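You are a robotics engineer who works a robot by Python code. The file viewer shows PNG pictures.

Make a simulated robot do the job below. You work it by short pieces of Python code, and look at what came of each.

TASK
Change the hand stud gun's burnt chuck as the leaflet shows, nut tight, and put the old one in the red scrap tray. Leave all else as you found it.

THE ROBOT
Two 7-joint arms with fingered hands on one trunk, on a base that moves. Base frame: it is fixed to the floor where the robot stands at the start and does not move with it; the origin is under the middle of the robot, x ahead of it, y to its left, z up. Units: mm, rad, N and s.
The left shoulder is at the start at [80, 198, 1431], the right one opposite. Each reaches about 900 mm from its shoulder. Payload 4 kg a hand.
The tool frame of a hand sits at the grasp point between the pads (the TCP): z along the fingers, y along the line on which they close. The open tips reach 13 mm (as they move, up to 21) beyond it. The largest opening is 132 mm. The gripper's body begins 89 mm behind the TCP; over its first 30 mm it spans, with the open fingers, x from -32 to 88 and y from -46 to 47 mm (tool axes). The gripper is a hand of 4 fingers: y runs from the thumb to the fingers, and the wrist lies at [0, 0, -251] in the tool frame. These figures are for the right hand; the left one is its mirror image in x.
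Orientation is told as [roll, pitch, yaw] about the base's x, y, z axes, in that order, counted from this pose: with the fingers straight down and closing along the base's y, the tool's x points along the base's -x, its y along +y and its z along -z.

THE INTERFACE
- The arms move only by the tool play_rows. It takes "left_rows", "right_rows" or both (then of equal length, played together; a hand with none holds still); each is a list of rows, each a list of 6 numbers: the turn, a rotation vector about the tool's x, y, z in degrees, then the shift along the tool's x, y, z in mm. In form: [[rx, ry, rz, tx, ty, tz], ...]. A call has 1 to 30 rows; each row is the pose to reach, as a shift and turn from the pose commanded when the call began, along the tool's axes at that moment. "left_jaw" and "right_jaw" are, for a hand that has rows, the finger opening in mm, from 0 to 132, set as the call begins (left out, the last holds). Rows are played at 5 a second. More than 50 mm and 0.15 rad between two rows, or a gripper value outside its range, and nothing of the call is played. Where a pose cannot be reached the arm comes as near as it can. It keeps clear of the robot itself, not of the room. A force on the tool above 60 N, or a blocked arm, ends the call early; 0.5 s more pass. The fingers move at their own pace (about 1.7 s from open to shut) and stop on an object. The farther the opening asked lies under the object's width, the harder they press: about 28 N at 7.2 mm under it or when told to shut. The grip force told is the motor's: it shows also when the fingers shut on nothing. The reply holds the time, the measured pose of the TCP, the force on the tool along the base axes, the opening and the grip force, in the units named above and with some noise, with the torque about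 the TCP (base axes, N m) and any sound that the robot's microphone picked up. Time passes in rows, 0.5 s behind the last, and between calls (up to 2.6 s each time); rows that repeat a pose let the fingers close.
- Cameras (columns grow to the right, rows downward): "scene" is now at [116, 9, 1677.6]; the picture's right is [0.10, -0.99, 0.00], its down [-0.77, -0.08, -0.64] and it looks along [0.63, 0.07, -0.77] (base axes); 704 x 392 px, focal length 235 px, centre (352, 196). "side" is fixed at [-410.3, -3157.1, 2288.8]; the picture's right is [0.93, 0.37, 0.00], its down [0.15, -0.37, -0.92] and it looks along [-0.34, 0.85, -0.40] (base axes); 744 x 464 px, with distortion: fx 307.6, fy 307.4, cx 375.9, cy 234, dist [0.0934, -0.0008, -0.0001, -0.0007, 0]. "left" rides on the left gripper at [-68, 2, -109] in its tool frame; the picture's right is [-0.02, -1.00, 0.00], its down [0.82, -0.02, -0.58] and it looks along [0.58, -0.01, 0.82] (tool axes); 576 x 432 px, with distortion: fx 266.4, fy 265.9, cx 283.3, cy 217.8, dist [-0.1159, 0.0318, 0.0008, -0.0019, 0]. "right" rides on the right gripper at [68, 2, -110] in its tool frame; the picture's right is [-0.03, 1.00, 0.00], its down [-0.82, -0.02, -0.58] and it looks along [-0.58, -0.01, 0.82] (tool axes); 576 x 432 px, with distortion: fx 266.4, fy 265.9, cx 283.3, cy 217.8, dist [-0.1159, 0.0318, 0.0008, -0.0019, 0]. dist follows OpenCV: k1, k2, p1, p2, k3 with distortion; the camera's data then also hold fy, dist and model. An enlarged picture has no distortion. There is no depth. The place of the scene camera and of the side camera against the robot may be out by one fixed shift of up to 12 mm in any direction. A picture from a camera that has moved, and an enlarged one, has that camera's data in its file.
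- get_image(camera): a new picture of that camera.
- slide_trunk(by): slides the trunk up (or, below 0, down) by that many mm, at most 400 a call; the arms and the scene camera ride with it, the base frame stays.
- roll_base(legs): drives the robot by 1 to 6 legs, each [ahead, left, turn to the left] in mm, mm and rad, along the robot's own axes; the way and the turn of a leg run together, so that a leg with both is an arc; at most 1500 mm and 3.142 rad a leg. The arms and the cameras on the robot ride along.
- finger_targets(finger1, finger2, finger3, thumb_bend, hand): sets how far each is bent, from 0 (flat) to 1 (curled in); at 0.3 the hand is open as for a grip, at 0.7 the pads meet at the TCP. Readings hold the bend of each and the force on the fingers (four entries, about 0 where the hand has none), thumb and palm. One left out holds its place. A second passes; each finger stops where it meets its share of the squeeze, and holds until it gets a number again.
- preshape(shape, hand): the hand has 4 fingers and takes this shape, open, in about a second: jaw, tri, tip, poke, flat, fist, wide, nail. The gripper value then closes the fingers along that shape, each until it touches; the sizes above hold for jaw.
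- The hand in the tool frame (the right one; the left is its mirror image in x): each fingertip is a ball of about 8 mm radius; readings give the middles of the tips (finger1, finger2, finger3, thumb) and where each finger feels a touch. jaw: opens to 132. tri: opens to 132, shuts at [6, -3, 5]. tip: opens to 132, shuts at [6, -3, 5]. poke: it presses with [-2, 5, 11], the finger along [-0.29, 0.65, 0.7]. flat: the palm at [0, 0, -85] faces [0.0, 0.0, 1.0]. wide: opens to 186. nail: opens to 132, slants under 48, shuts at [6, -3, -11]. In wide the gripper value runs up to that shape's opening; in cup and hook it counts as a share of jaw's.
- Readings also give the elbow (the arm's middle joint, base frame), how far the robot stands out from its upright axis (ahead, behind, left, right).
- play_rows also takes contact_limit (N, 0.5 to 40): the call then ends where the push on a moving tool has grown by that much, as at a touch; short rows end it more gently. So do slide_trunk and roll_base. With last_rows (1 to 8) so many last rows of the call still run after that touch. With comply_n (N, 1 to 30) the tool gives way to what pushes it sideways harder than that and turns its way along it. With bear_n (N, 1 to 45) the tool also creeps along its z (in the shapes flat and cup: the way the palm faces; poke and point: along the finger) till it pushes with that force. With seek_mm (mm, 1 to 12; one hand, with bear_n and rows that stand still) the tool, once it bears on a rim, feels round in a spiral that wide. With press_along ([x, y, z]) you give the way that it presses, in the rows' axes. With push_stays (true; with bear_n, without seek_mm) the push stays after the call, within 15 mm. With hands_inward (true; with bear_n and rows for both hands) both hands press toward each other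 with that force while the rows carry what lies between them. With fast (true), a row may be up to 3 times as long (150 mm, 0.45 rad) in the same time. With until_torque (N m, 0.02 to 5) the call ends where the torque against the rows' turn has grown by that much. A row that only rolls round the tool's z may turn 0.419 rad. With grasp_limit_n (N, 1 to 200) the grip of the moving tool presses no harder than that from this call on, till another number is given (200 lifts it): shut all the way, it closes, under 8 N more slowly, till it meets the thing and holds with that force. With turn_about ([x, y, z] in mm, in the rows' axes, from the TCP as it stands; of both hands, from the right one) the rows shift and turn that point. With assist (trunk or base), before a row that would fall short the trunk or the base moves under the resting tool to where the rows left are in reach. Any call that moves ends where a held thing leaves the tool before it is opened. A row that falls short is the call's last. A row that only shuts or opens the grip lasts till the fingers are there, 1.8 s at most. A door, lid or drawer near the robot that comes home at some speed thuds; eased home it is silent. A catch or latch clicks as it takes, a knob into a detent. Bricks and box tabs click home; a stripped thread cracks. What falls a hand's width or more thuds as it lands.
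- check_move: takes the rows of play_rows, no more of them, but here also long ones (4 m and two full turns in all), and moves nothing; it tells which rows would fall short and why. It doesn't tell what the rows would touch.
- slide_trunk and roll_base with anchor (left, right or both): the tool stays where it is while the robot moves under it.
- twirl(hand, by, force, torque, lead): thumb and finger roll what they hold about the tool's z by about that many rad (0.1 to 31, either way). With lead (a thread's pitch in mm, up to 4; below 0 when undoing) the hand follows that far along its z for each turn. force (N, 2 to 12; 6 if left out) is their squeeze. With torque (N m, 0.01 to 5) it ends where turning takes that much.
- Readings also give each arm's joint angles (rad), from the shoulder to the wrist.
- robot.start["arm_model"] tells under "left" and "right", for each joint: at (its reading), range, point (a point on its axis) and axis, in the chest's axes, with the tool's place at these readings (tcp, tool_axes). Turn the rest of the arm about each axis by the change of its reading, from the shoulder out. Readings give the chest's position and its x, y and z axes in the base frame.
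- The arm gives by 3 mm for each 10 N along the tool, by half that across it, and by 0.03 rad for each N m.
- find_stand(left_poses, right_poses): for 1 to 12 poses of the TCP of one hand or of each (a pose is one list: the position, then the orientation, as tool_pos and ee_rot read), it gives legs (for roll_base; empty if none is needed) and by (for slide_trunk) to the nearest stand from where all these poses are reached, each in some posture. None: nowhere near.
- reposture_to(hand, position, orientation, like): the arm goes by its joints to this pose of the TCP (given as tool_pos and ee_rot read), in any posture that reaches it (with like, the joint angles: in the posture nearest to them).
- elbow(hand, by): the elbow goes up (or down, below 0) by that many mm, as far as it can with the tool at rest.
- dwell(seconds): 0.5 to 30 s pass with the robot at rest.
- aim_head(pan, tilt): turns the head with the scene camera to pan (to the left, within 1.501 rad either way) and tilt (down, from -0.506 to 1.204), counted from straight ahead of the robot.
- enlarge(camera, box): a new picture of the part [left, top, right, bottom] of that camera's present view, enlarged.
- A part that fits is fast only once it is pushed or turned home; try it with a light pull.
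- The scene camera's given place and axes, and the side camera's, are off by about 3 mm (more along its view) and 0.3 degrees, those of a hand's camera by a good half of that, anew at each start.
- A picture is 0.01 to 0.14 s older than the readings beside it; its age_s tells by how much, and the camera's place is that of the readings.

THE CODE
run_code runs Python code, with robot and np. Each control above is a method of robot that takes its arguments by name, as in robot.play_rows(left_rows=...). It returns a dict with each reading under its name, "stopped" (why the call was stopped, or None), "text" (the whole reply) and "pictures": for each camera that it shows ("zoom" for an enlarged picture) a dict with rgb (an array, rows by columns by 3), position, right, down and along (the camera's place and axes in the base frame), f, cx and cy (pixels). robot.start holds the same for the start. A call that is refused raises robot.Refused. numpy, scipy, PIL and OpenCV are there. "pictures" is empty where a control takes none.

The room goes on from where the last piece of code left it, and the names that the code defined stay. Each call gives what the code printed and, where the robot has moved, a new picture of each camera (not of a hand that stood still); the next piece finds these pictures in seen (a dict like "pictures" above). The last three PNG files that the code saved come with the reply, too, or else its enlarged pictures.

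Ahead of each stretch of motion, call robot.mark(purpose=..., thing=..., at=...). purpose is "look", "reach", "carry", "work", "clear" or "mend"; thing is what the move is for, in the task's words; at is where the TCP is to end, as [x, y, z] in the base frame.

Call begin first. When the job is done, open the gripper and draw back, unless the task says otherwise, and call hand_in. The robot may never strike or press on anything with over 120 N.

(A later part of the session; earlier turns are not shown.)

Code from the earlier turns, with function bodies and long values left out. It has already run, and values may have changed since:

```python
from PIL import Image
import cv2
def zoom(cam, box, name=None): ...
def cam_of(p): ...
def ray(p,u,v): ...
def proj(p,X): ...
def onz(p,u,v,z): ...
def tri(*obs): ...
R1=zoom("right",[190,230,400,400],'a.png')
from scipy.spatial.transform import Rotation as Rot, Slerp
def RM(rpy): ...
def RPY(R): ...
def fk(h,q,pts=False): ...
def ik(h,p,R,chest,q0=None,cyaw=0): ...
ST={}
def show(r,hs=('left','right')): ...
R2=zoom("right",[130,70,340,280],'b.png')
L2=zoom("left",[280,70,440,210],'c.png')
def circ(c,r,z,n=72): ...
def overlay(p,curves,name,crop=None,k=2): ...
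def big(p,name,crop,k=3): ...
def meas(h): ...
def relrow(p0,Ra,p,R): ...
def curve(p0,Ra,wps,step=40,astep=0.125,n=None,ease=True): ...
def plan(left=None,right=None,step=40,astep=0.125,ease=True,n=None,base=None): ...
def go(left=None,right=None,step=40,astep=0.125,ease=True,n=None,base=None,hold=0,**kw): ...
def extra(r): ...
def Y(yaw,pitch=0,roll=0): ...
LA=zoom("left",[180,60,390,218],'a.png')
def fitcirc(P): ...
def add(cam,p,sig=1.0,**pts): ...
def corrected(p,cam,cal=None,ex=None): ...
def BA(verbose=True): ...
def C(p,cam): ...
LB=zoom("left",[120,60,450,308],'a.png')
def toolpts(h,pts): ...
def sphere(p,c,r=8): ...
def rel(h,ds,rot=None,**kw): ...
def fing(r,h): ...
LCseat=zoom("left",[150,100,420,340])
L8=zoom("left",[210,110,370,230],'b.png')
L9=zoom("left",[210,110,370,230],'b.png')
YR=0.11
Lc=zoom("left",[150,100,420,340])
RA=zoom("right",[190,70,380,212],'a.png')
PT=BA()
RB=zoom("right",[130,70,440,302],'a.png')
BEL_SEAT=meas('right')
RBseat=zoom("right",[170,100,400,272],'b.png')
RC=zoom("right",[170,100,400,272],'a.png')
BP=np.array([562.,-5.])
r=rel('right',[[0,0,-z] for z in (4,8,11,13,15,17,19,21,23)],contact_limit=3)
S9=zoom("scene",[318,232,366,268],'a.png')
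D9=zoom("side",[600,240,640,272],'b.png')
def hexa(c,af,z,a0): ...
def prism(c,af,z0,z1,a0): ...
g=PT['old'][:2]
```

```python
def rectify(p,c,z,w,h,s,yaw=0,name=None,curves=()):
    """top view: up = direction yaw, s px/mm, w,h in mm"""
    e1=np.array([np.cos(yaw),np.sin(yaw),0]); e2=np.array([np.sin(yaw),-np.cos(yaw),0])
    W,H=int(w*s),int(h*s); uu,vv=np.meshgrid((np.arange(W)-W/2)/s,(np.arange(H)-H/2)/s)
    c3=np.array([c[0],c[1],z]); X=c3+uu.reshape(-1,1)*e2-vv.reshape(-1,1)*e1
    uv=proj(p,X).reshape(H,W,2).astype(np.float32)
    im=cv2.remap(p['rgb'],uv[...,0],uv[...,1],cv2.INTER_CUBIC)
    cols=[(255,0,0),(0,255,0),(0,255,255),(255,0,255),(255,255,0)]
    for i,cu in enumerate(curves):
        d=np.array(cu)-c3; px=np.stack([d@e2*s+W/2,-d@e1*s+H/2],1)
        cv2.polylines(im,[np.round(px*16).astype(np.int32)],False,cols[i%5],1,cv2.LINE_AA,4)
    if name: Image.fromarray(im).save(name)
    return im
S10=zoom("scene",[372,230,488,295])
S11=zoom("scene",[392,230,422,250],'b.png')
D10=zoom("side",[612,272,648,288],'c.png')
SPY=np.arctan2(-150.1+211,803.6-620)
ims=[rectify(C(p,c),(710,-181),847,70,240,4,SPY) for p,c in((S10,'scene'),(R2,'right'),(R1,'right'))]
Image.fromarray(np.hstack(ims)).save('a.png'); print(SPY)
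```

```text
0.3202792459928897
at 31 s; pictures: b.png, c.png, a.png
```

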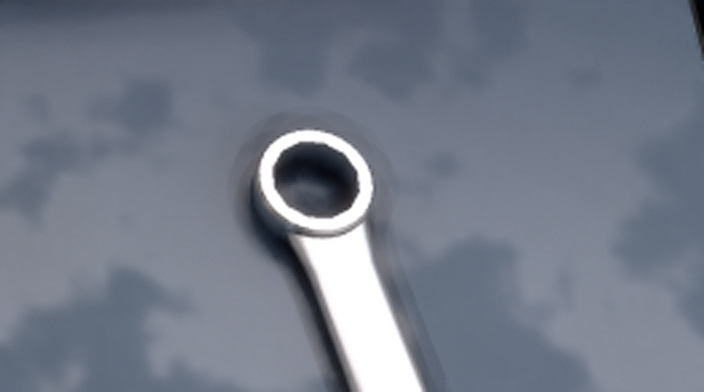

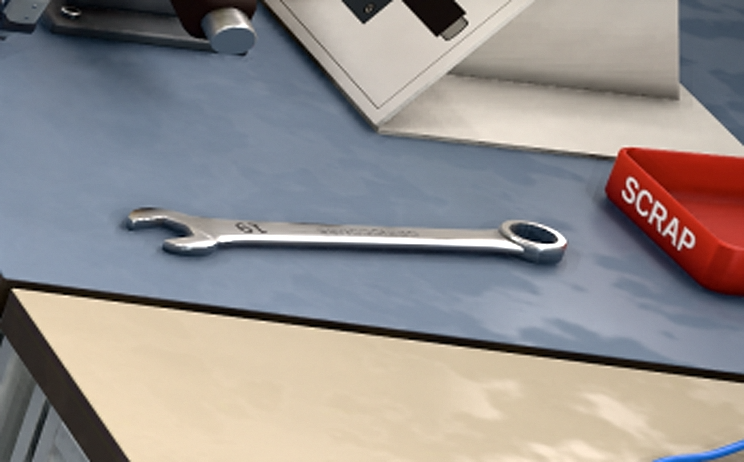

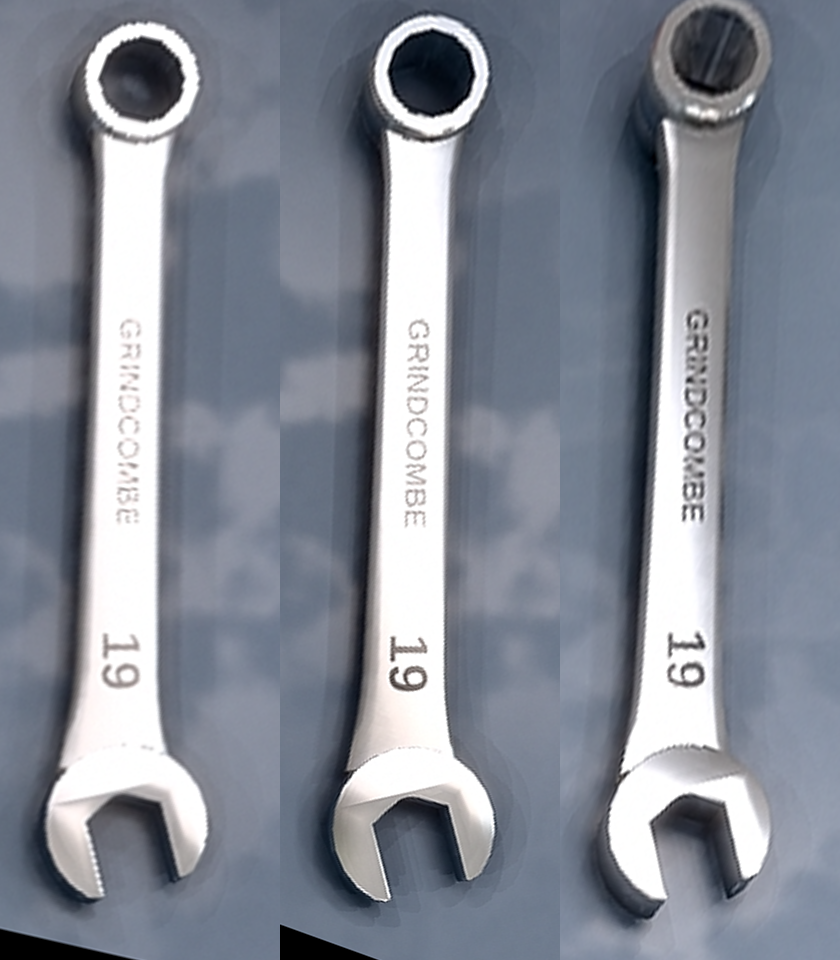

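```python
robot.mark(purpose="clear",thing="bellows of the stud gun",at=[561,-4,920])
r=rel('right',[[0,0,0]]*3,right_jaw=44,grasp_limit_n=200)
RBt=zoom("right",[170,100,400,272],'b.png')
SG=np.array([722.8,-175.2]); YS=0.291+np.pi
robot.mark(purpose="reach",thing="spanner",at=[723,-175,854])
wp=[([561,-4,895],Y(0.105)),([563,-12,930],Y(0.15)),([610,-125,950],Y(1.75)),([700,-172,925],Y(3.2)),([SG[0],SG[1],895],Y(YS))]
rows=plan(right=wp,astep=0.14); print(len(rows['right_rows'])); print(robot.check_move(**rows)['text'])
```

```text
stopped: None t 32.9
right pos [559.2, -4.7, 866.5] rot [0.001, -0.001, 0.105] F [-0.2, 0.4, 0.1] M [0.0, 0.03, 0.01] open 43.2 grip 0.0
  >> right joints allow a turn about the tool's z of: [1.571, -4.538]
27
right hand would fall short: row 26, 27 (row 26: joint 7 at its end (1 is at the shoulder); short by 3.0 mm and 0.681 rad; another posture of the arm reaches the last pose; with assist the robot looks for a place from which the rows are in reach)
right fingertips at the last pose, as now bent (base frame): [[750.0, -198.0, 890.0], [715.0, -209.0, 891.0], [698.0, -151.0, 891.0], [732.0, -141.0, 890.0]]
at 33 s; pictures: scene, right, side, b.png
```

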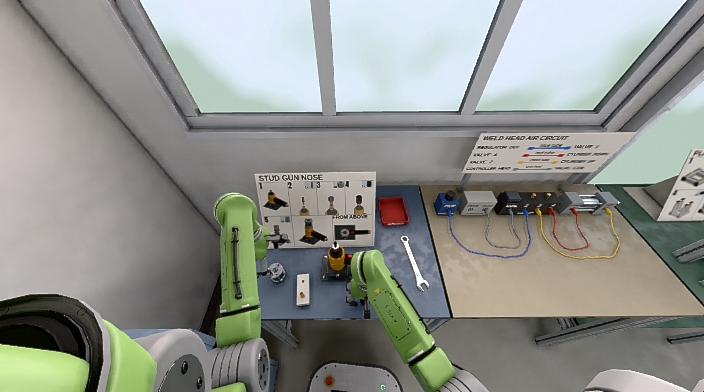

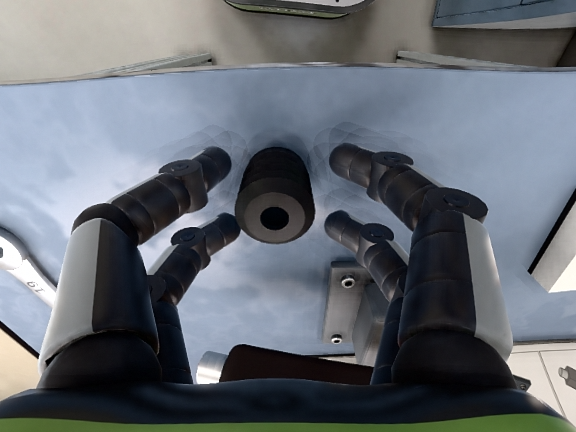

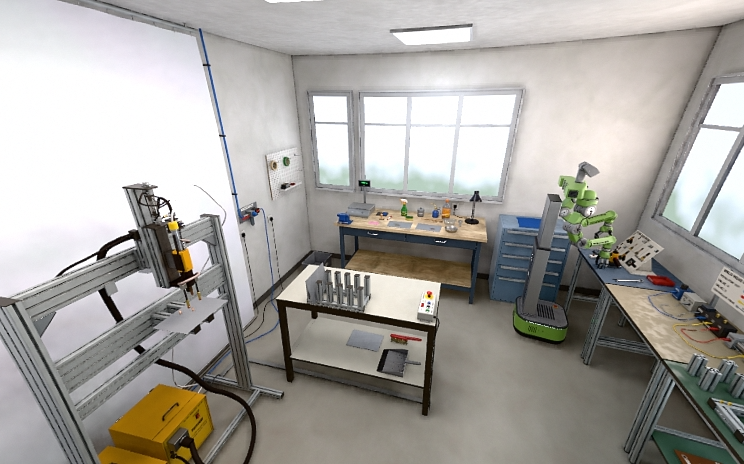

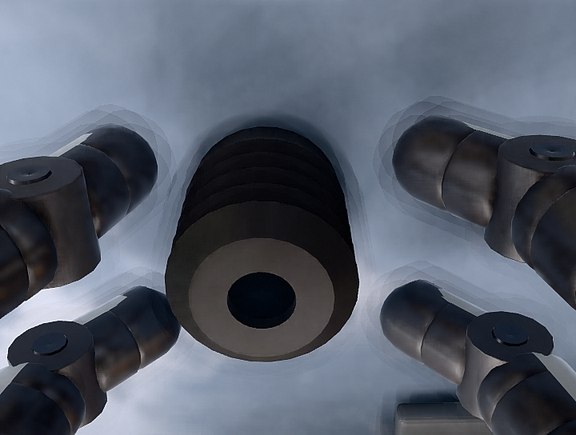

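```python
np.set_printoptions(precision=2,suppress=True)
print(ST['right_joint angles'],ST['chest position'])
ch=np.array(ST['chest position'])
q=np.array(ST['right_joint angles'])
print(fk('right',q)[0]+ch)
for p,R in curve(*meas('right'),wp,40,0.14)[::2]:
    q,e,m=ik('right',p,R,ch,q); print(p,RPY(R)[2].round(2),q,round(e,1))
```

```text
[-0.604, -0.407, 0.796, 1.239, 2.487, 1.986, 1.415] [202.2, 1.2, 1432.3]
[559.53  -4.4  867.04]
[560.43  -4.02 885.73] 0.11 [-0.6  -0.43  0.85  1.25  2.45  2.06  1.37] 0.0
[563.98 -15.59 932.63] 0.26 [-0.57 -0.52  1.02  1.27  2.35  2.22  1.09] 0.0
[568.32 -30.44 938.31] 0.53 [-0.52 -0.56  1.09  1.25  2.35  2.22  0.78] 0.0
[575.03 -51.29 942.88] 0.8 [-0.46 -0.61  1.15  1.22  2.36  2.21  0.45] 0.0
[583.58 -74.89 946.34] 1.07 [-0.38 -0.64  1.21  1.19  2.37  2.19  0.11] 0.0
[593.5  -98.03 948.66] 1.34 [-0.31 -0.66  1.27  1.14  2.38  2.17 -0.22] 0.0
[ 604.26 -117.46  949.84] 1.61 [-0.24 -0.67  1.31  1.08  2.4   2.15 -0.55] 0.0
[ 615.66 -130.61  949.74] 1.88 [-0.19 -0.65  1.34  1.02  2.41  2.12 -0.85] 0.0
[ 630.85 -142.04  947.65] 2.15 [-0.15 -0.6   1.36  0.93  2.43  2.09 -1.14] 0.0
[ 649.05 -152.63  943.73] 2.42 [-0.12 -0.53  1.35  0.84  2.45  2.06 -1.42] 0.0
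[ 668.24 -161.66  938.3 ] 2.69 [-0.09 -0.44  1.33  0.75  2.47  2.01 -1.7 ] 0.0
[ 686.38 -168.44  931.66] 2.96 [-0.07 -0.35  1.3   0.66  2.5   1.97 -1.97] 0.0
[ 703.31 -172.62  922.65] -3.05 [-0.06 -0.26  1.25  0.57  2.52  1.91 -2.22] 0.0
[ 722.8 -175.2  895. ] -2.85 [-0.05 -0.12  1.12  0.49  2.58  1.8  -2.38] 0.0
at 33 s; pictures: none, as the robot has not moved
```

```python
_plan=plan
def plan(*a,**k):
    rows=_plan(*a,**k)
    for key,rr in rows.items():
        prev=np.zeros(3)
        for row in rr:
            v=np.array(row[:3]); n=np.linalg.norm(v)
            if n>1e-6:
                alt=v*(n-360)/n
                if np.linalg.norm(alt-prev)<np.linalg.norm(v-prev): v=alt
            row[:3]=[float(x) for x in v]; prev=v
    return rows
rows=plan(right=wp,astep=0.14); print(np.array(rows['right_rows'])[-4:]); print(robot.check_move(**rows)['text'])
```

```text
[[  -0.08    0.09 -171.32 -117.15 -179.26  -61.55]
 [  -0.09    0.09 -179.06 -125.78 -182.05  -56.21]
 [  -0.1     0.09 -186.79 -138.9  -185.68  -38.95]
 [  -0.1     0.09 -190.66 -144.86 -186.68  -28.54]]
every row is in reach
right fingertips at the last pose, as now bent (base frame): [[750.0, -198.0, 890.0], [715.0, -209.0, 891.0], [698.0, -151.0, 891.0], [732.0, -141.0, 890.0]]
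at 33 s; pictures: scene, side
```

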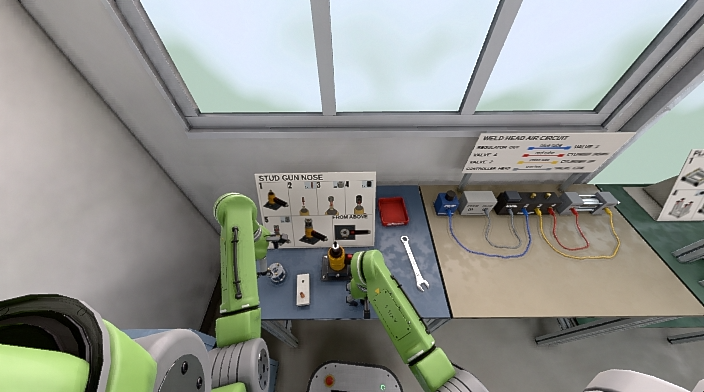

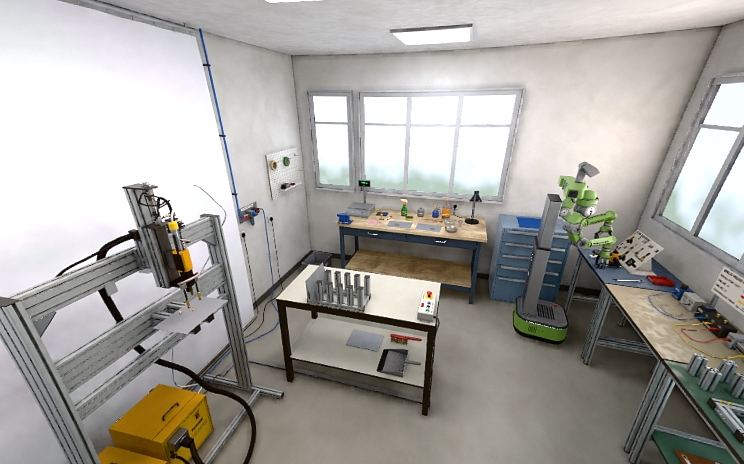

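```python
r=go(right=wp,astep=0.14,right_jaw=40); print(r['right_joint angles'])
RS=zoom("right",[170,20,400,330],'a.png')
```

```text
stopped: None t 38.9
right pos [723.9, -175.0, 896.0] rot [-0.003, 0.009, -2.851] F [0.5, -0.1, 0.7] M [0.02, 0.03, -0.02] open 40.0 grip 0.0
  >> right joints allow a turn about the tool's z of: [5.411, -0.698]
[-0.049, -0.127, 1.11, 0.525, 2.58, 1.812, -2.382]
at 39 s; pictures: scene, right, side, a.png
```

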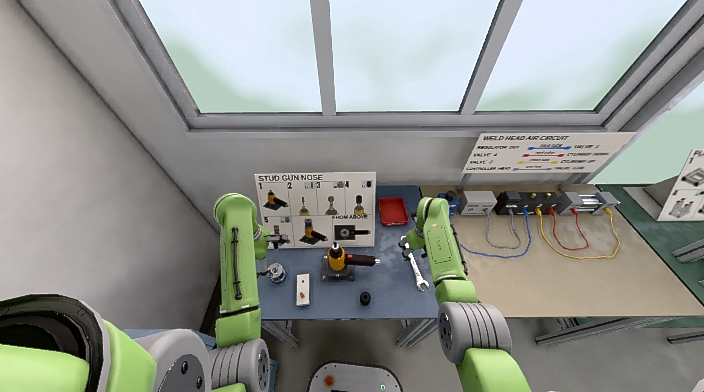

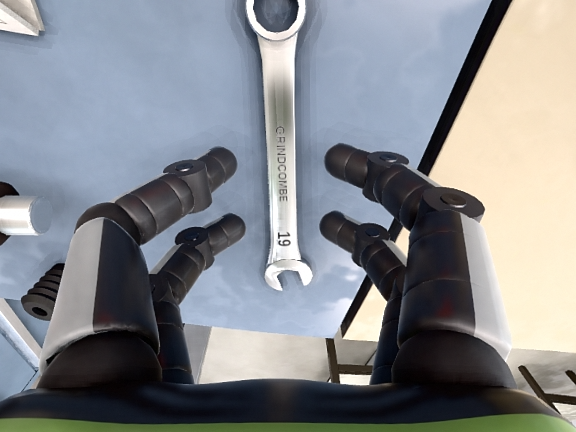

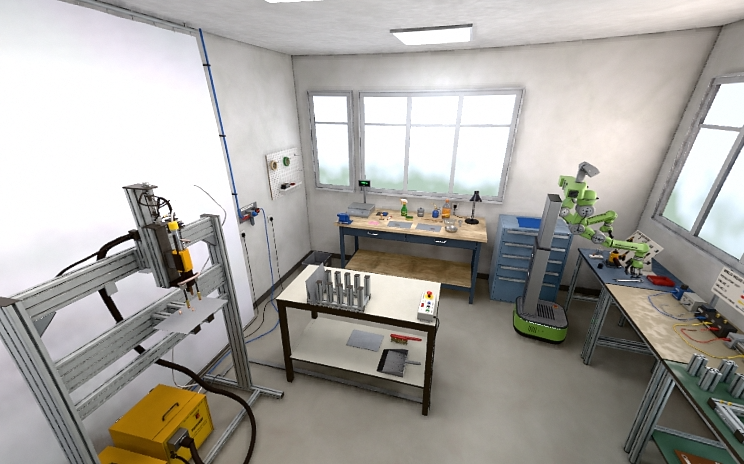

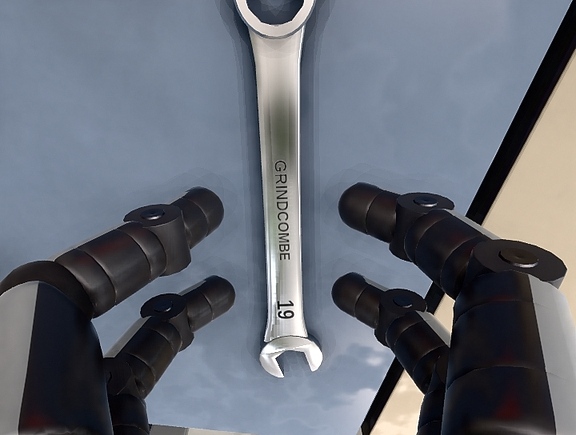

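```python
RS1=zoom("right",[228,0,324,72],'a.png')
RS2=zoom("right",[240,235,336,307],'b.png')
S12=zoom("scene",[400,262,444,296])
ims=[rectify(C(RS,'right'),(715,-177.5),849,60,230,4,0.291,curves=[np.array([[*(SG+t*np.array([np.cos(.291),np.sin(.291)])),849] for t in(-120,100)])]),rectify(C(RS2,'right'),(622,-208),849,60,57.5,16,0.291)]
Image.fromarray(np.hstack(ims)).save('c.png')
```

```text
at 39 s; pictures: a.png, b.png, c.png
```

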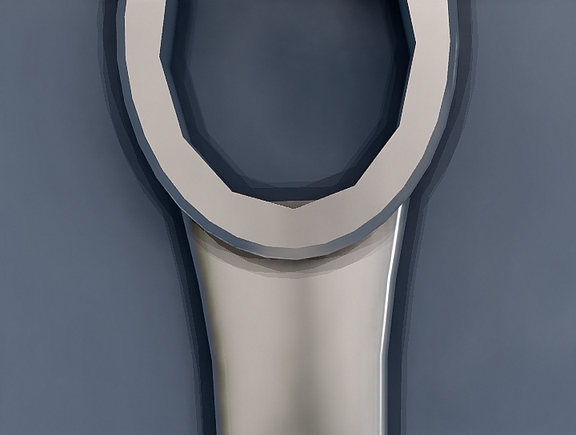

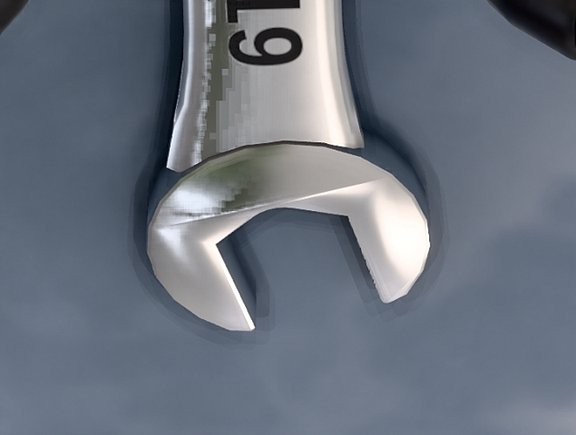

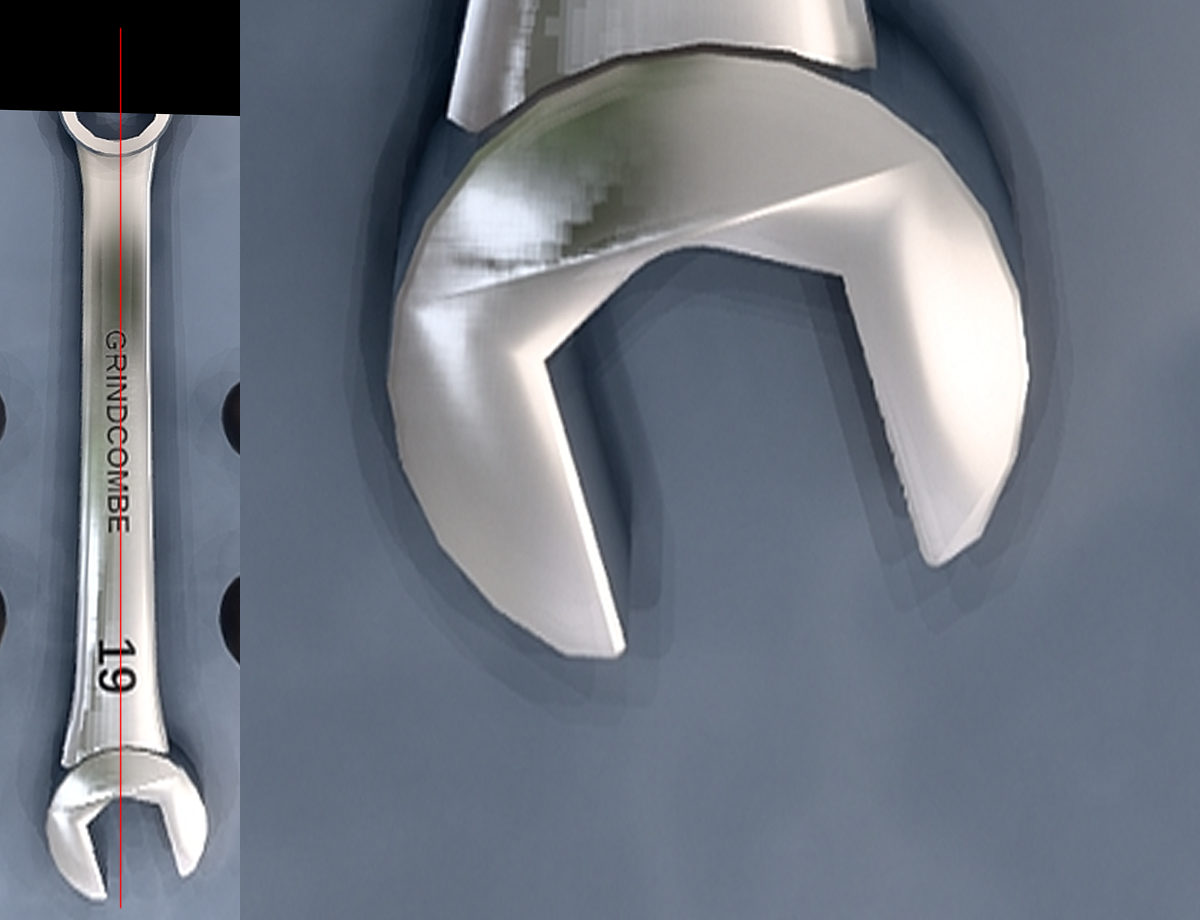

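```python
np.set_printoptions(precision=4,suppress=True)
def toolcam(p,h):
    P,R=meas(h); c=cam_of(p); return R.T@(c['pos']-P), c['R']@R
for i in range(3):
    p=robot.get_image(camera='right')['pictures']['right']; print(p['position'],p['right'],p['along'],p['age_s'])
print(toolcam(RS,'right'))
print(toolcam(robot.get_image(camera='left')['pictures']['left'],'left'))
P,R=np.array(robot.start['right_tool_pos']),RM(robot.start['right_ee_rot']); c=cam_of(robot.start['pictures']['right']); print(R.T@(c['pos']-P), c['R']@R)
P,R=np.array(robot.start['left_tool_pos']),RM(robot.start['left_ee_rot']); c=cam_of(robot.start['pictures']['left']); print(R.T@(c['pos']-P), c['R']@R)
P,R=BEL_SEAT; c=cam_of(RBseat); print(R.T@(c['pos']-P), c['R']@R)
np.set_printoptions(precision=2,suppress=True)
```

```text
[ 789.  -157.1 1004.2] [ 0.261  -0.9653 -0.0048] [-0.5527 -0.1454 -0.8206] 0.095
[ 789.  -157.1 1004.2] [ 0.261  -0.9653 -0.0048] [-0.5527 -0.1454 -0.8206] 0.095
[ 789.  -157.1 1004.2] [ 0.261  -0.9653 -0.0048] [-0.5527 -0.1454 -0.8206] 0.095
(array([  68.4704,    1.1802, -107.5922]), array([[-0.0266,  0.9996,  0.0016],
       [-0.8152, -0.0207, -0.5788],
       [-0.5785, -0.0166,  0.8155]]))
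(array([ -65.9395,    4.0216, -110.166 ]), array([[-0.0262, -0.9997, -0.    ],
       [ 0.817 , -0.0214, -0.576 ],
       [ 0.5759, -0.0151,  0.8174]]))
[  68.7    2.  -108. ] [[-0.0265  0.9997 -0.0003]
 [-0.8156 -0.0217 -0.5782]
 [-0.578  -0.015   0.8159]]
[ -68.1215    1.0213 -110.6622] [[-0.0251 -0.9997  0.0002]
 [ 0.8151 -0.0205 -0.5789]
 [ 0.5786 -0.0143  0.8154]]
[  71.1438    1.2422 -109.5176] [[-0.0264  0.9997 -0.002 ]
 [-0.8139 -0.0227 -0.5805]
 [-0.5803 -0.0136  0.8142]]
at 39 s; pictures: none, as the robot has not moved
```

```python
np.set_printoptions(precision=2,suppress=True)
PAIRS={'left':[(robot.start['pictures']['left'],robot.start['left_tool_pos'],robot.start['left_ee_rot']),(L2,[590.1,247.8,987],[.002,.003,-.002]),(LA,[654.4,97.3,1067.4],[.004,.002,-1.459]),(LB,[663,97.4,979.5],[-.003,-.007,-1.458]),(LCseat,[664.9,97.8,979.3],[-.004,-.006,-1.461]),(L8,[612.1,308,859.7],[0,.001,-1.46]),(L9,[611.7,307.7,859.2],[0,.001,-1.46]),(Lc,[612.1,309,856.1],[0,.001,-1.46]),(robot.get_image(camera='left')['pictures']['left'],ST['left_tool_pos'],ST['left_ee_rot'])],
'right':[(robot.start['pictures']['right'],robot.start['right_tool_pos'],robot.start['right_ee_rot']),(R2,[644.3,-129.8,985],[0,.005,-.001]),(RA,[664.4,101.2,1063.4],[-.003,.001,.111]),(RB,[666.1,96.8,1000.9],[-.001,.004,.114]),(RBseat,[666.4,98.5,1000.3],[-.001,.004,.114]),(RC,[666.8,97.9,1019.2],[-.001,.004,.114]),(RBt,[559.2,-4.7,866.5],[.001,-.001,.105]),(RS,[723.9,-175,896],[-.003,.009,-2.851])]}
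TC={}
def fitTC(verbose=False):
    for h,L_ in PAIRS.items():
        ts=[];Rs=[]
        for p,P,e in L_:
            R=RM(e); c=cam_of(p); ts.append(R.T@(c['pos']-np.array(P))); Rs.append(c['R']@R)
        Rm=Rot.from_matrix(np.array(Rs)).mean().as_matrix(); TC[h]=(np.mean(ts,0),Rm)
        if verbose:
            print(h,np.mean(ts,0),np.std(ts,0))
            for (p,P,e),t,R in zip(L_,ts,Rs): print('  ',P,t,(1000*Rot.from_matrix(R@Rm.T).as_rotvec()).round(1),camtool(p,h)[0])
def camtool(p,h):
    t,Rm=TC[h]; c=cam_of(p); R=Rot.from_matrix(c['R'].T@Rm).as_matrix(); return c['pos']-R@t,R
fitTC(True); print(r['pictures'].keys())
```

```text
left [ -68.23    2.94 -109.87] [1.15 0.84 0.67]
   [388.2, 248.5, 986.7] [ -68.12    1.02 -110.66] [2.  0.7 0.2] [387.87 246.67 987.63]
   [590.1, 247.8, 987] [ -68.67    2.56 -110.1 ] [-1.7 -2.2  0.8] [590.73 247.14 987.12]
   [654.4, 97.3, 1067.4] [ -68.81    2.25 -110.63] [ 0.6 -0.9  0.3] [ 653.65   96.69 1068.2 ]
   [663, 97.4, 979.5] [ -68.42    3.48 -108.63] [ 2.4  3.  -1.6] [663.89  97.58 978.43]
   [664.9, 97.8, 979.3] [ -67.55    3.16 -108.81] [1.5 0.8 0.2] [665.12  98.67 978.34]
   [612.1, 308, 859.7] [ -67.99    3.49 -109.97] [-0.9  0.  -0.6] [612.63 308.19 859.74]
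   [611.7, 307.7, 859.2] [ -67.98    3.39 -109.97] [-0.5  0.4 -0.4] [612.18 307.95 859.27]
   [612.1, 309, 856.1] [ -70.57    3.1  -109.87] [-2.  -1.8  0.2] [612.33 306.44 855.96]
   [604.7, 302.2, 999.5] [ -65.94    4.02 -110.17] [-1.4 -0.1  1. ] [605.53 304.44 999.7 ]
right [  69.51    1.27 -108.5 ] [1.14 0.6  0.58]
   [440.3, -129.6, 986.9] [  68.7    2.  -108. ] [-0.9  0.7 -0.1] [ 441.   -128.95  986.33]
   [644.3, -129.8, 985] [  69.64    0.83 -108.55] [0.6 0.8 0.3] [ 644.22 -130.35  985.09]
   [664.4, 101.2, 1063.4] [  68.32    1.54 -108.54] [-4.  -1.1  2.7] [ 665.1   101.69 1063.16]
   [666.1, 96.8, 1000.9] [  69.16    0.11 -108.62] [ 2.9 -0.5 -1.2] [ 666.89   95.79 1001.22]
   [666.4, 98.5, 1000.3] [  71.14    1.24 -109.52] [ 1.9 -0.8 -1.1] [ 664.98   98.41 1001.46]
   [666.8, 97.9, 1019.2] [  71.55    2.09 -109.12] [ 1.5 -1.5 -1. ] [ 664.83   98.7  1019.93]
   [559.2, -4.7, 866.5] [  69.06    1.16 -108.07] [-1.8  0.2 -0.6] [559.46  -4.8  865.94]
   [723.9, -175, 896] [  68.47    1.18 -107.59] [-0.2  2.2  0.9] [ 722.83 -174.92  895.07]
dict_keys([])
at 39 s; pictures: none, as the robot has not moved
```

```python
def campose(h):
    return camtool(robot.get_image(camera=h)['pictures'][h],h)
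def meas(h): return campose(h)
_show=show
def show(r,hs=('left','right')):
    _show(r,hs)
    for h in hs:
        p=robot.get_image(camera=h)['pictures'][h]
        PAIRS[h].append((p,r[h+'_tool_pos'],r[h+'_ee_rot'])); P,R=camtool(p,h)
        print('   cam-pose',P,RPY(R).round(4).tolist(),'meanF',r.get(h+'_mean force'))
SG=np.array([723.0,-175.9])
r=go(right=[([SG[0],SG[1],862],Y(YS))],step=20,right_jaw=36)
r=rel('right',[[0,0,-z] for z in (3,5,7,9,11,13,15)],contact_limit=4); fing(r,'right')
RS3=zoom("right",[170,70,400,330],'a.png')
```

```text
stopped: None t 40.1
right pos [724.2, -175.7, 863.2] rot [0.002, -0.003, -2.852] F [0.9, 1.1, 0.5] M [-0.01, 0.01, 0.03] open 34.6 grip 0.1
   cam-pose [ 722.25 -178.88  863.13] [0.0025, -0.0019, -2.8501] meanF None
  >> right joints allow a turn about the tool's z of: [5.411, -0.698]
stopped: stopped in row 6 (right hand): the force on the tool changed by as much as was asked; the commanded pose now lies on the row's line, as far along as the tool got t 41.8
right pos [724.8, -177.3, 855.6] rot [0.002, -0.003, -2.852] F [-0.2, 0.0, 0.5] M [-0.02, 0.01, 0.02] open 34.6 grip 0.1
   cam-pose [ 724.4  -177.93  855.85] [0.0013, -0.0007, -2.8515] meanF None
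  >> right joints allow a turn about the tool's z of: [5.411, -0.698]
  >> stopped in row 6 (right hand): the force on the tool changed by as much as was asked; the commanded pose now lies on the row's line, as far along as the tool got
 tips [[18.2, 27.0, 5.6], [-18.2, 25.6, 4.8], [-17.8, -25.9, 5.2], [17.4, -26.2, 5.5]] ff [0.0, 0.0, 0.0, 0.1, 0.0, 0.0] {}
at 42 s; pictures: scene, right, side, a.png
```

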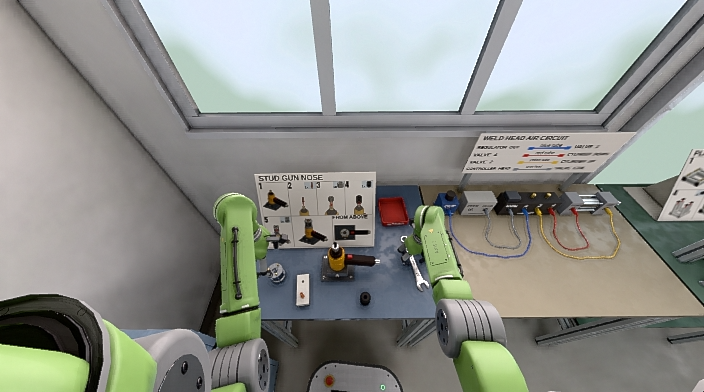

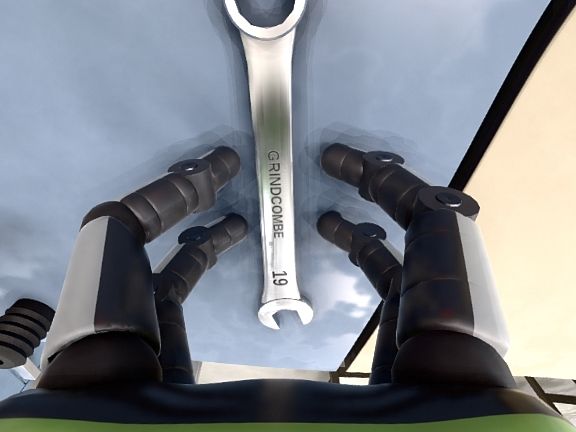

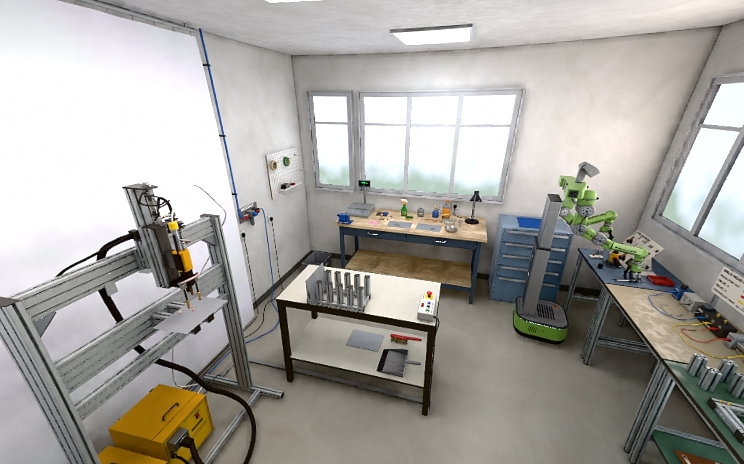

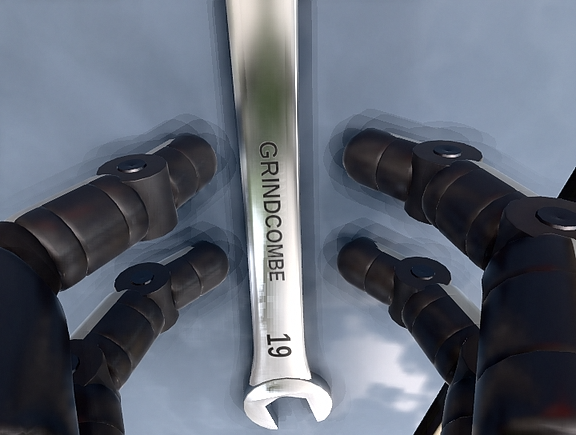

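```python
line=[np.array([[*(np.array([722.8,-175.2])+t*np.array([np.cos(.291),np.sin(.291)])),849] for t in(-120,100)])]
p862=PAIRS['right'][-2][0]
ims=[rectify(C(p,'right'),(690,-185),849,50,180,5,0.291,curves=line) for p in (RS,p862,RS3,R2)]
Image.fromarray(np.hstack(ims)).save('c.png')
print(ST['chest position'],ST['chest axes'],ST['robot x, y, heading'])
```

```text
[203.9, 0.5, 1432.0] [[1.0, -0.0009, -0.0023], [0.0009, 1.0, -0.0002], [0.0023, 0.0002, 1.0]] [201.4, 2.6, 0.001]
at 42 s; pictures: c.png
```

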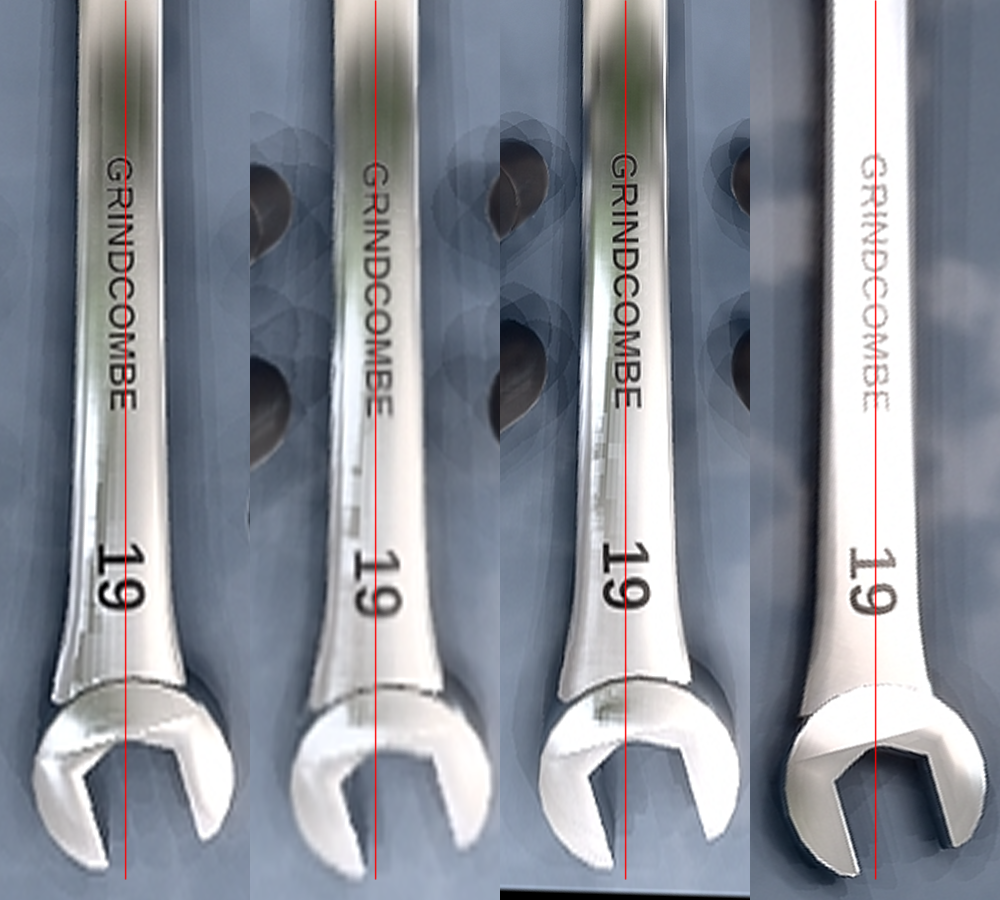

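```python
def meas(h):
    P1,R1_=campose(h); P2,R2_=np.array(ST[h+'_tool_pos'],float),RM(ST[h+'_ee_rot'])
    return (P1+P2)/2,Rot.from_matrix(np.array([R1_,R2_])).mean().as_matrix()
def show(r,hs=('left','right')):
    _show(r,hs)
    for h in hs:
        p=robot.get_image(camera=h)['pictures'][h]
        PAIRS[h].append((p,r[h+'_tool_pos'],r[h+'_ee_rot'])); P,R=meas(h)
        print('   avg-pose',P,RPY(R).round(4).tolist(),'meanF',r.get(h+'_mean force'))
d=2.6*np.array([-np.sin(.291),np.cos(.291),0])
r=rel('right',[d]*4,bear_n=7); fing(r,'right')
r=rel('right',[[0,0,0]]*6,bear_n=7,right_jaw=0,grasp_limit_n=200); fing(r,'right')
RS4=zoom("right",[170,70,400,330],'a.png')
```

```text
stopped: None t 42.7
right pos [723.8, -175.1, 855.0] rot [0.002, -0.002, -2.853] F [-2.3, -2.0, 8.1] M [-0.01, -0.02, -0.01] open 35.0 grip 0.0
   avg-pose [ 723.27 -175.33  855.  ] [0.0025, -0.0003, -2.8529] meanF [-1.56, -1.23, 5.97]
  >> right joints allow a turn about the tool's z of: [5.411, -0.698]
 tips [[18.4, 25.8, 4.6], [-18.2, 25.6, 4.8], [-17.8, -25.9, 5.2], [18.7, -26.1, 4.6]] ff [3.3, 1.1, 1.9, 0.0, 1.9, 0.0] {'right_touch': [[17.9, 26.1, 14.9], [-18.8, 25.0, 15.3], [-17.6, -24.8, 13.0], [18.7, -27.5, 14.5]]}
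stopped: None t 44.3
right pos [724.0, -172.5, 853.8] rot [0.0, -0.002, -2.852] F [1.2, 1.1, 4.9] M [0.06, 0.0, 0.01] open 14.0 grip 4.7
   avg-pose [ 723.3  -173.87  854.45] [0.0011, 0.0004, -2.8515] meanF [-0.56, 1.09, 6.87]
  >> right joints allow a turn about the tool's z of: [5.411, -0.698]
 tips [[18.1, 14.2, 5.3], [-18.2, 14.1, 5.6], [-17.5, -14.0, 3.4], [17.6, -14.0, 4.3]] ff [3.7, 4.1, 4.0, 0.1, 6.3, 0.0] {'right_touch': [[17.4, 9.2, 8.5], [-18.0, 9.8, 8.2], [-17.6, -8.8, 8.0], [18.7, -9.3, 7.8]]}
at 44 s; pictures: scene, right, side, a.png
```

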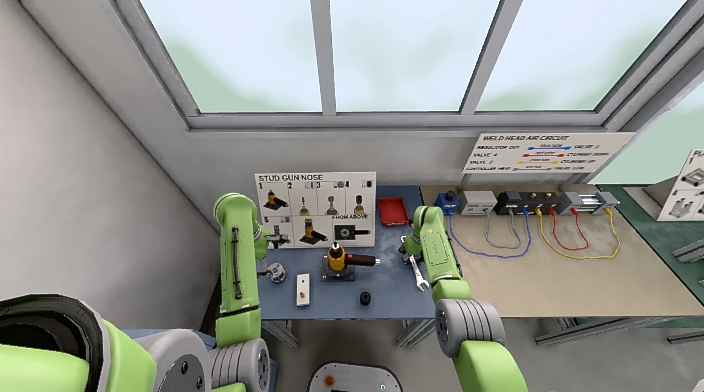

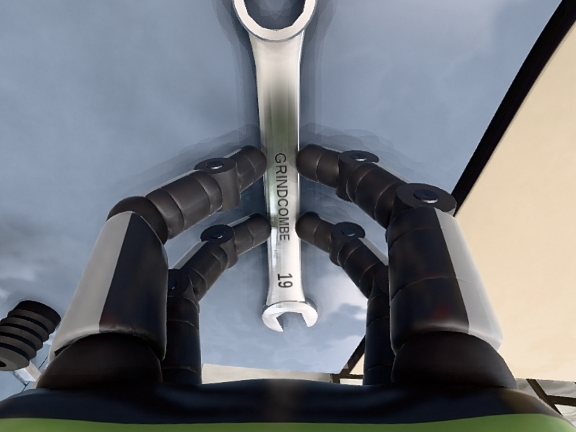

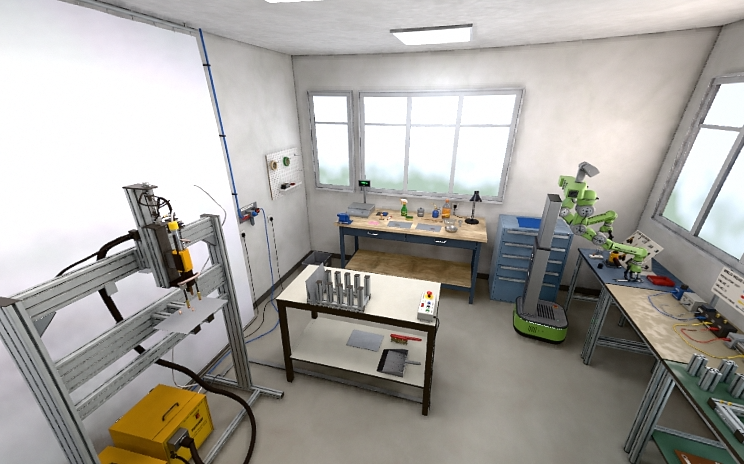

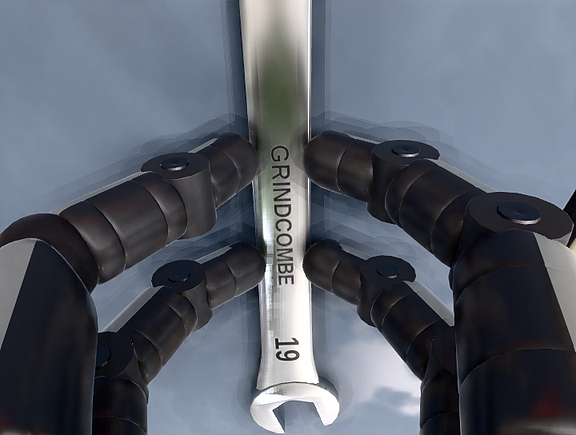

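```python
SP_TABLE=meas('right')
robot.mark(purpose="carry",thing="spanner",at=[620,-5,1006])
r=rel('right',[[0,0,z] for z in (0,0,3,8,16,24,32,40)]); fing(r,'right')
RS5=zoom("right",[170,70,400,330],'a.png')
D11=zoom("side",[606,262,654,292],'b.png')
```

```text
stopped: stopped in row 7 (right hand): the held thing left the tool; the commanded pose is now the measured one t 46.0
right pos [723.1, -173.1, 866.9] rot [0.001, -0.004, -2.853] F [-0.4, 0.3, 0.0] M [-0.03, -0.02, -0.01] open 0.0 grip 7.5
   avg-pose [ 722.99 -174.15  866.52] [0.0014, -0.003, -2.8524] meanF None
  >> right joints allow a turn about the tool's z of: [5.411, -0.698]
  >> stopped in row 7 (right hand): the held thing left the tool; the commanded pose is now the measured one
 tips [[18.3, 8.1, 5.9], [-18.4, 6.9, 4.7], [-17.8, -7.8, 4.7], [18.0, -6.9, 5.1]] ff [0.1, 0.1, 0.0, 0.0, 0.1, 0.0] {}
at 46 s; pictures: scene, right, side, a.png, b.png
```

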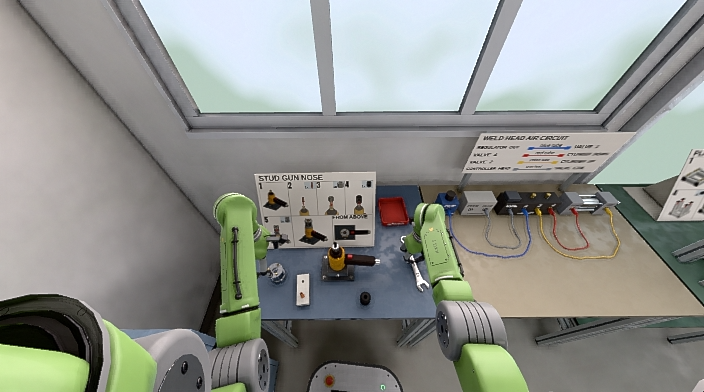

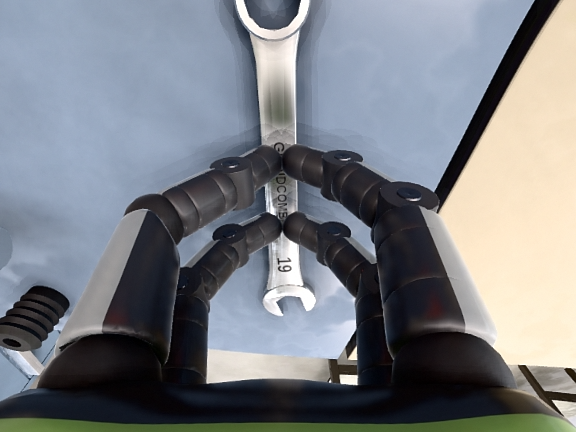

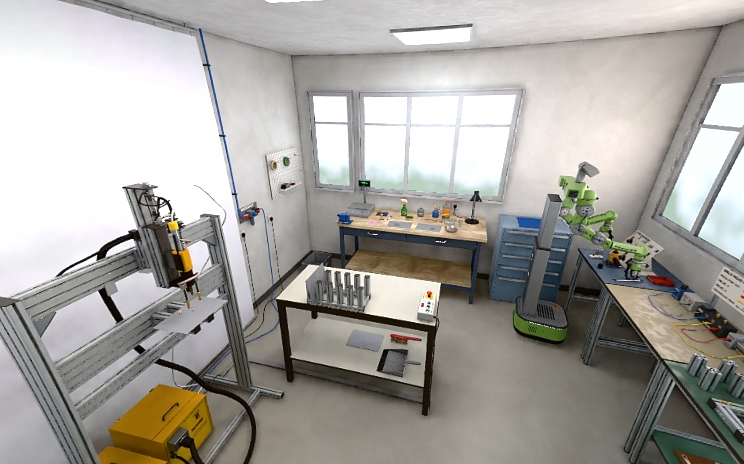

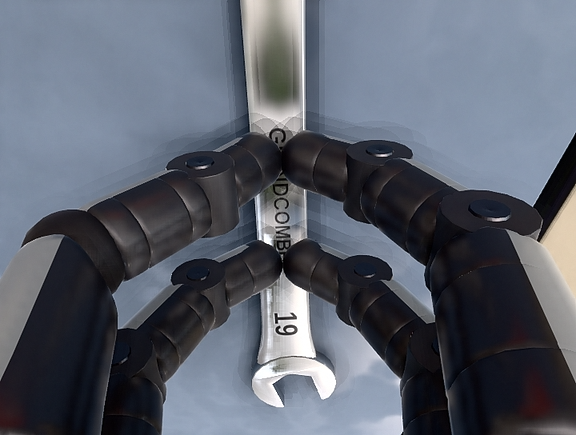

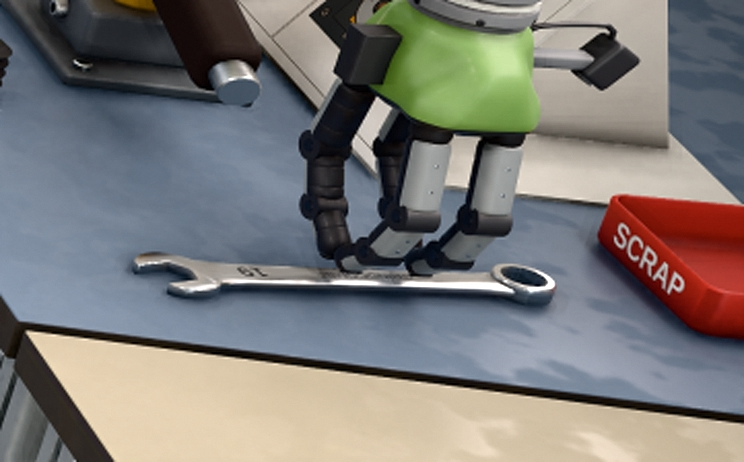

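```python
robot.mark(purpose="mend",thing="spanner",at=[716,-177,854])
r=rel('right',[[0,0,6],[0,0,14]],right_jaw=20)
r=robot.preshape(shape="nail",hand="right"); show(r,['right']); fing(r,'right'); extra(r); print(r['right_bend'])
r=rel('right',[[0,0,0]],right_jaw=28); fing(r,'right'); print(r['right_bend'])
RS6=zoom("right",[170,70,400,330],'a.png')
D11=zoom("side",[606,258,654,292],'b.png')
```

```text
stopped: None t 47.5
right pos [724.8, -174.2, 885.5] rot [0.001, -0.004, -2.853] F [0.0, -0.2, 0.1] M [0.0, 0.02, 0.02] open 20.0 grip 0.0
   avg-pose [ 723.28 -175.05  884.9 ] [0.002, -0.0027, -2.8524] meanF None
  >> right joints allow a turn about the tool's z of: [5.411, -0.698]
stopped: None t 48.4
right pos [724.7, -174.2, 885.5] rot [0.001, -0.004, -2.853] F [0.2, 0.2, -0.3] M [0.02, 0.0, -0.03] open 124.7 grip 0.1
   avg-pose [ 723.23 -175.    884.85] [0.002, -0.0027, -2.8523] meanF None
 tips [[18.2, 73.5, 6.1], [-18.7, 73.2, 5.5], [-17.6, -73.6, 5.6], [17.9, -72.5, 6.1]] ff [0.0, 0.0, 0.1, 0.0, 0.0, 0.1] {}
[0.3, 0.31, 0.31, 0.32]
stopped: None t 50.9
right pos [724.7, -174.2, 885.4] rot [0.001, -0.004, -2.853] F [0.1, 1.2, -0.2] M [-0.01, 0.01, -0.03] open 28.1 grip 0.1
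   avg-pose [ 723.23 -175.    884.8 ] [0.0019, -0.0027, -2.8524] meanF [0.15, 0.11, -0.07]
  >> right joints allow a turn about the tool's z of: [5.411, -0.698]
 tips [[18.3, 22.1, -10.8], [-18.0, 21.9, -11.1], [-18.3, -22.2, -11.3], [17.9, -22.6, -10.9]] ff [0.0, 0.1, 0.1, 0.0, 0.0, 0.1] {}
[0.67, 0.67, 0.67, 0.51]
at 51 s; pictures: scene, right, side, a.png, b.png
```

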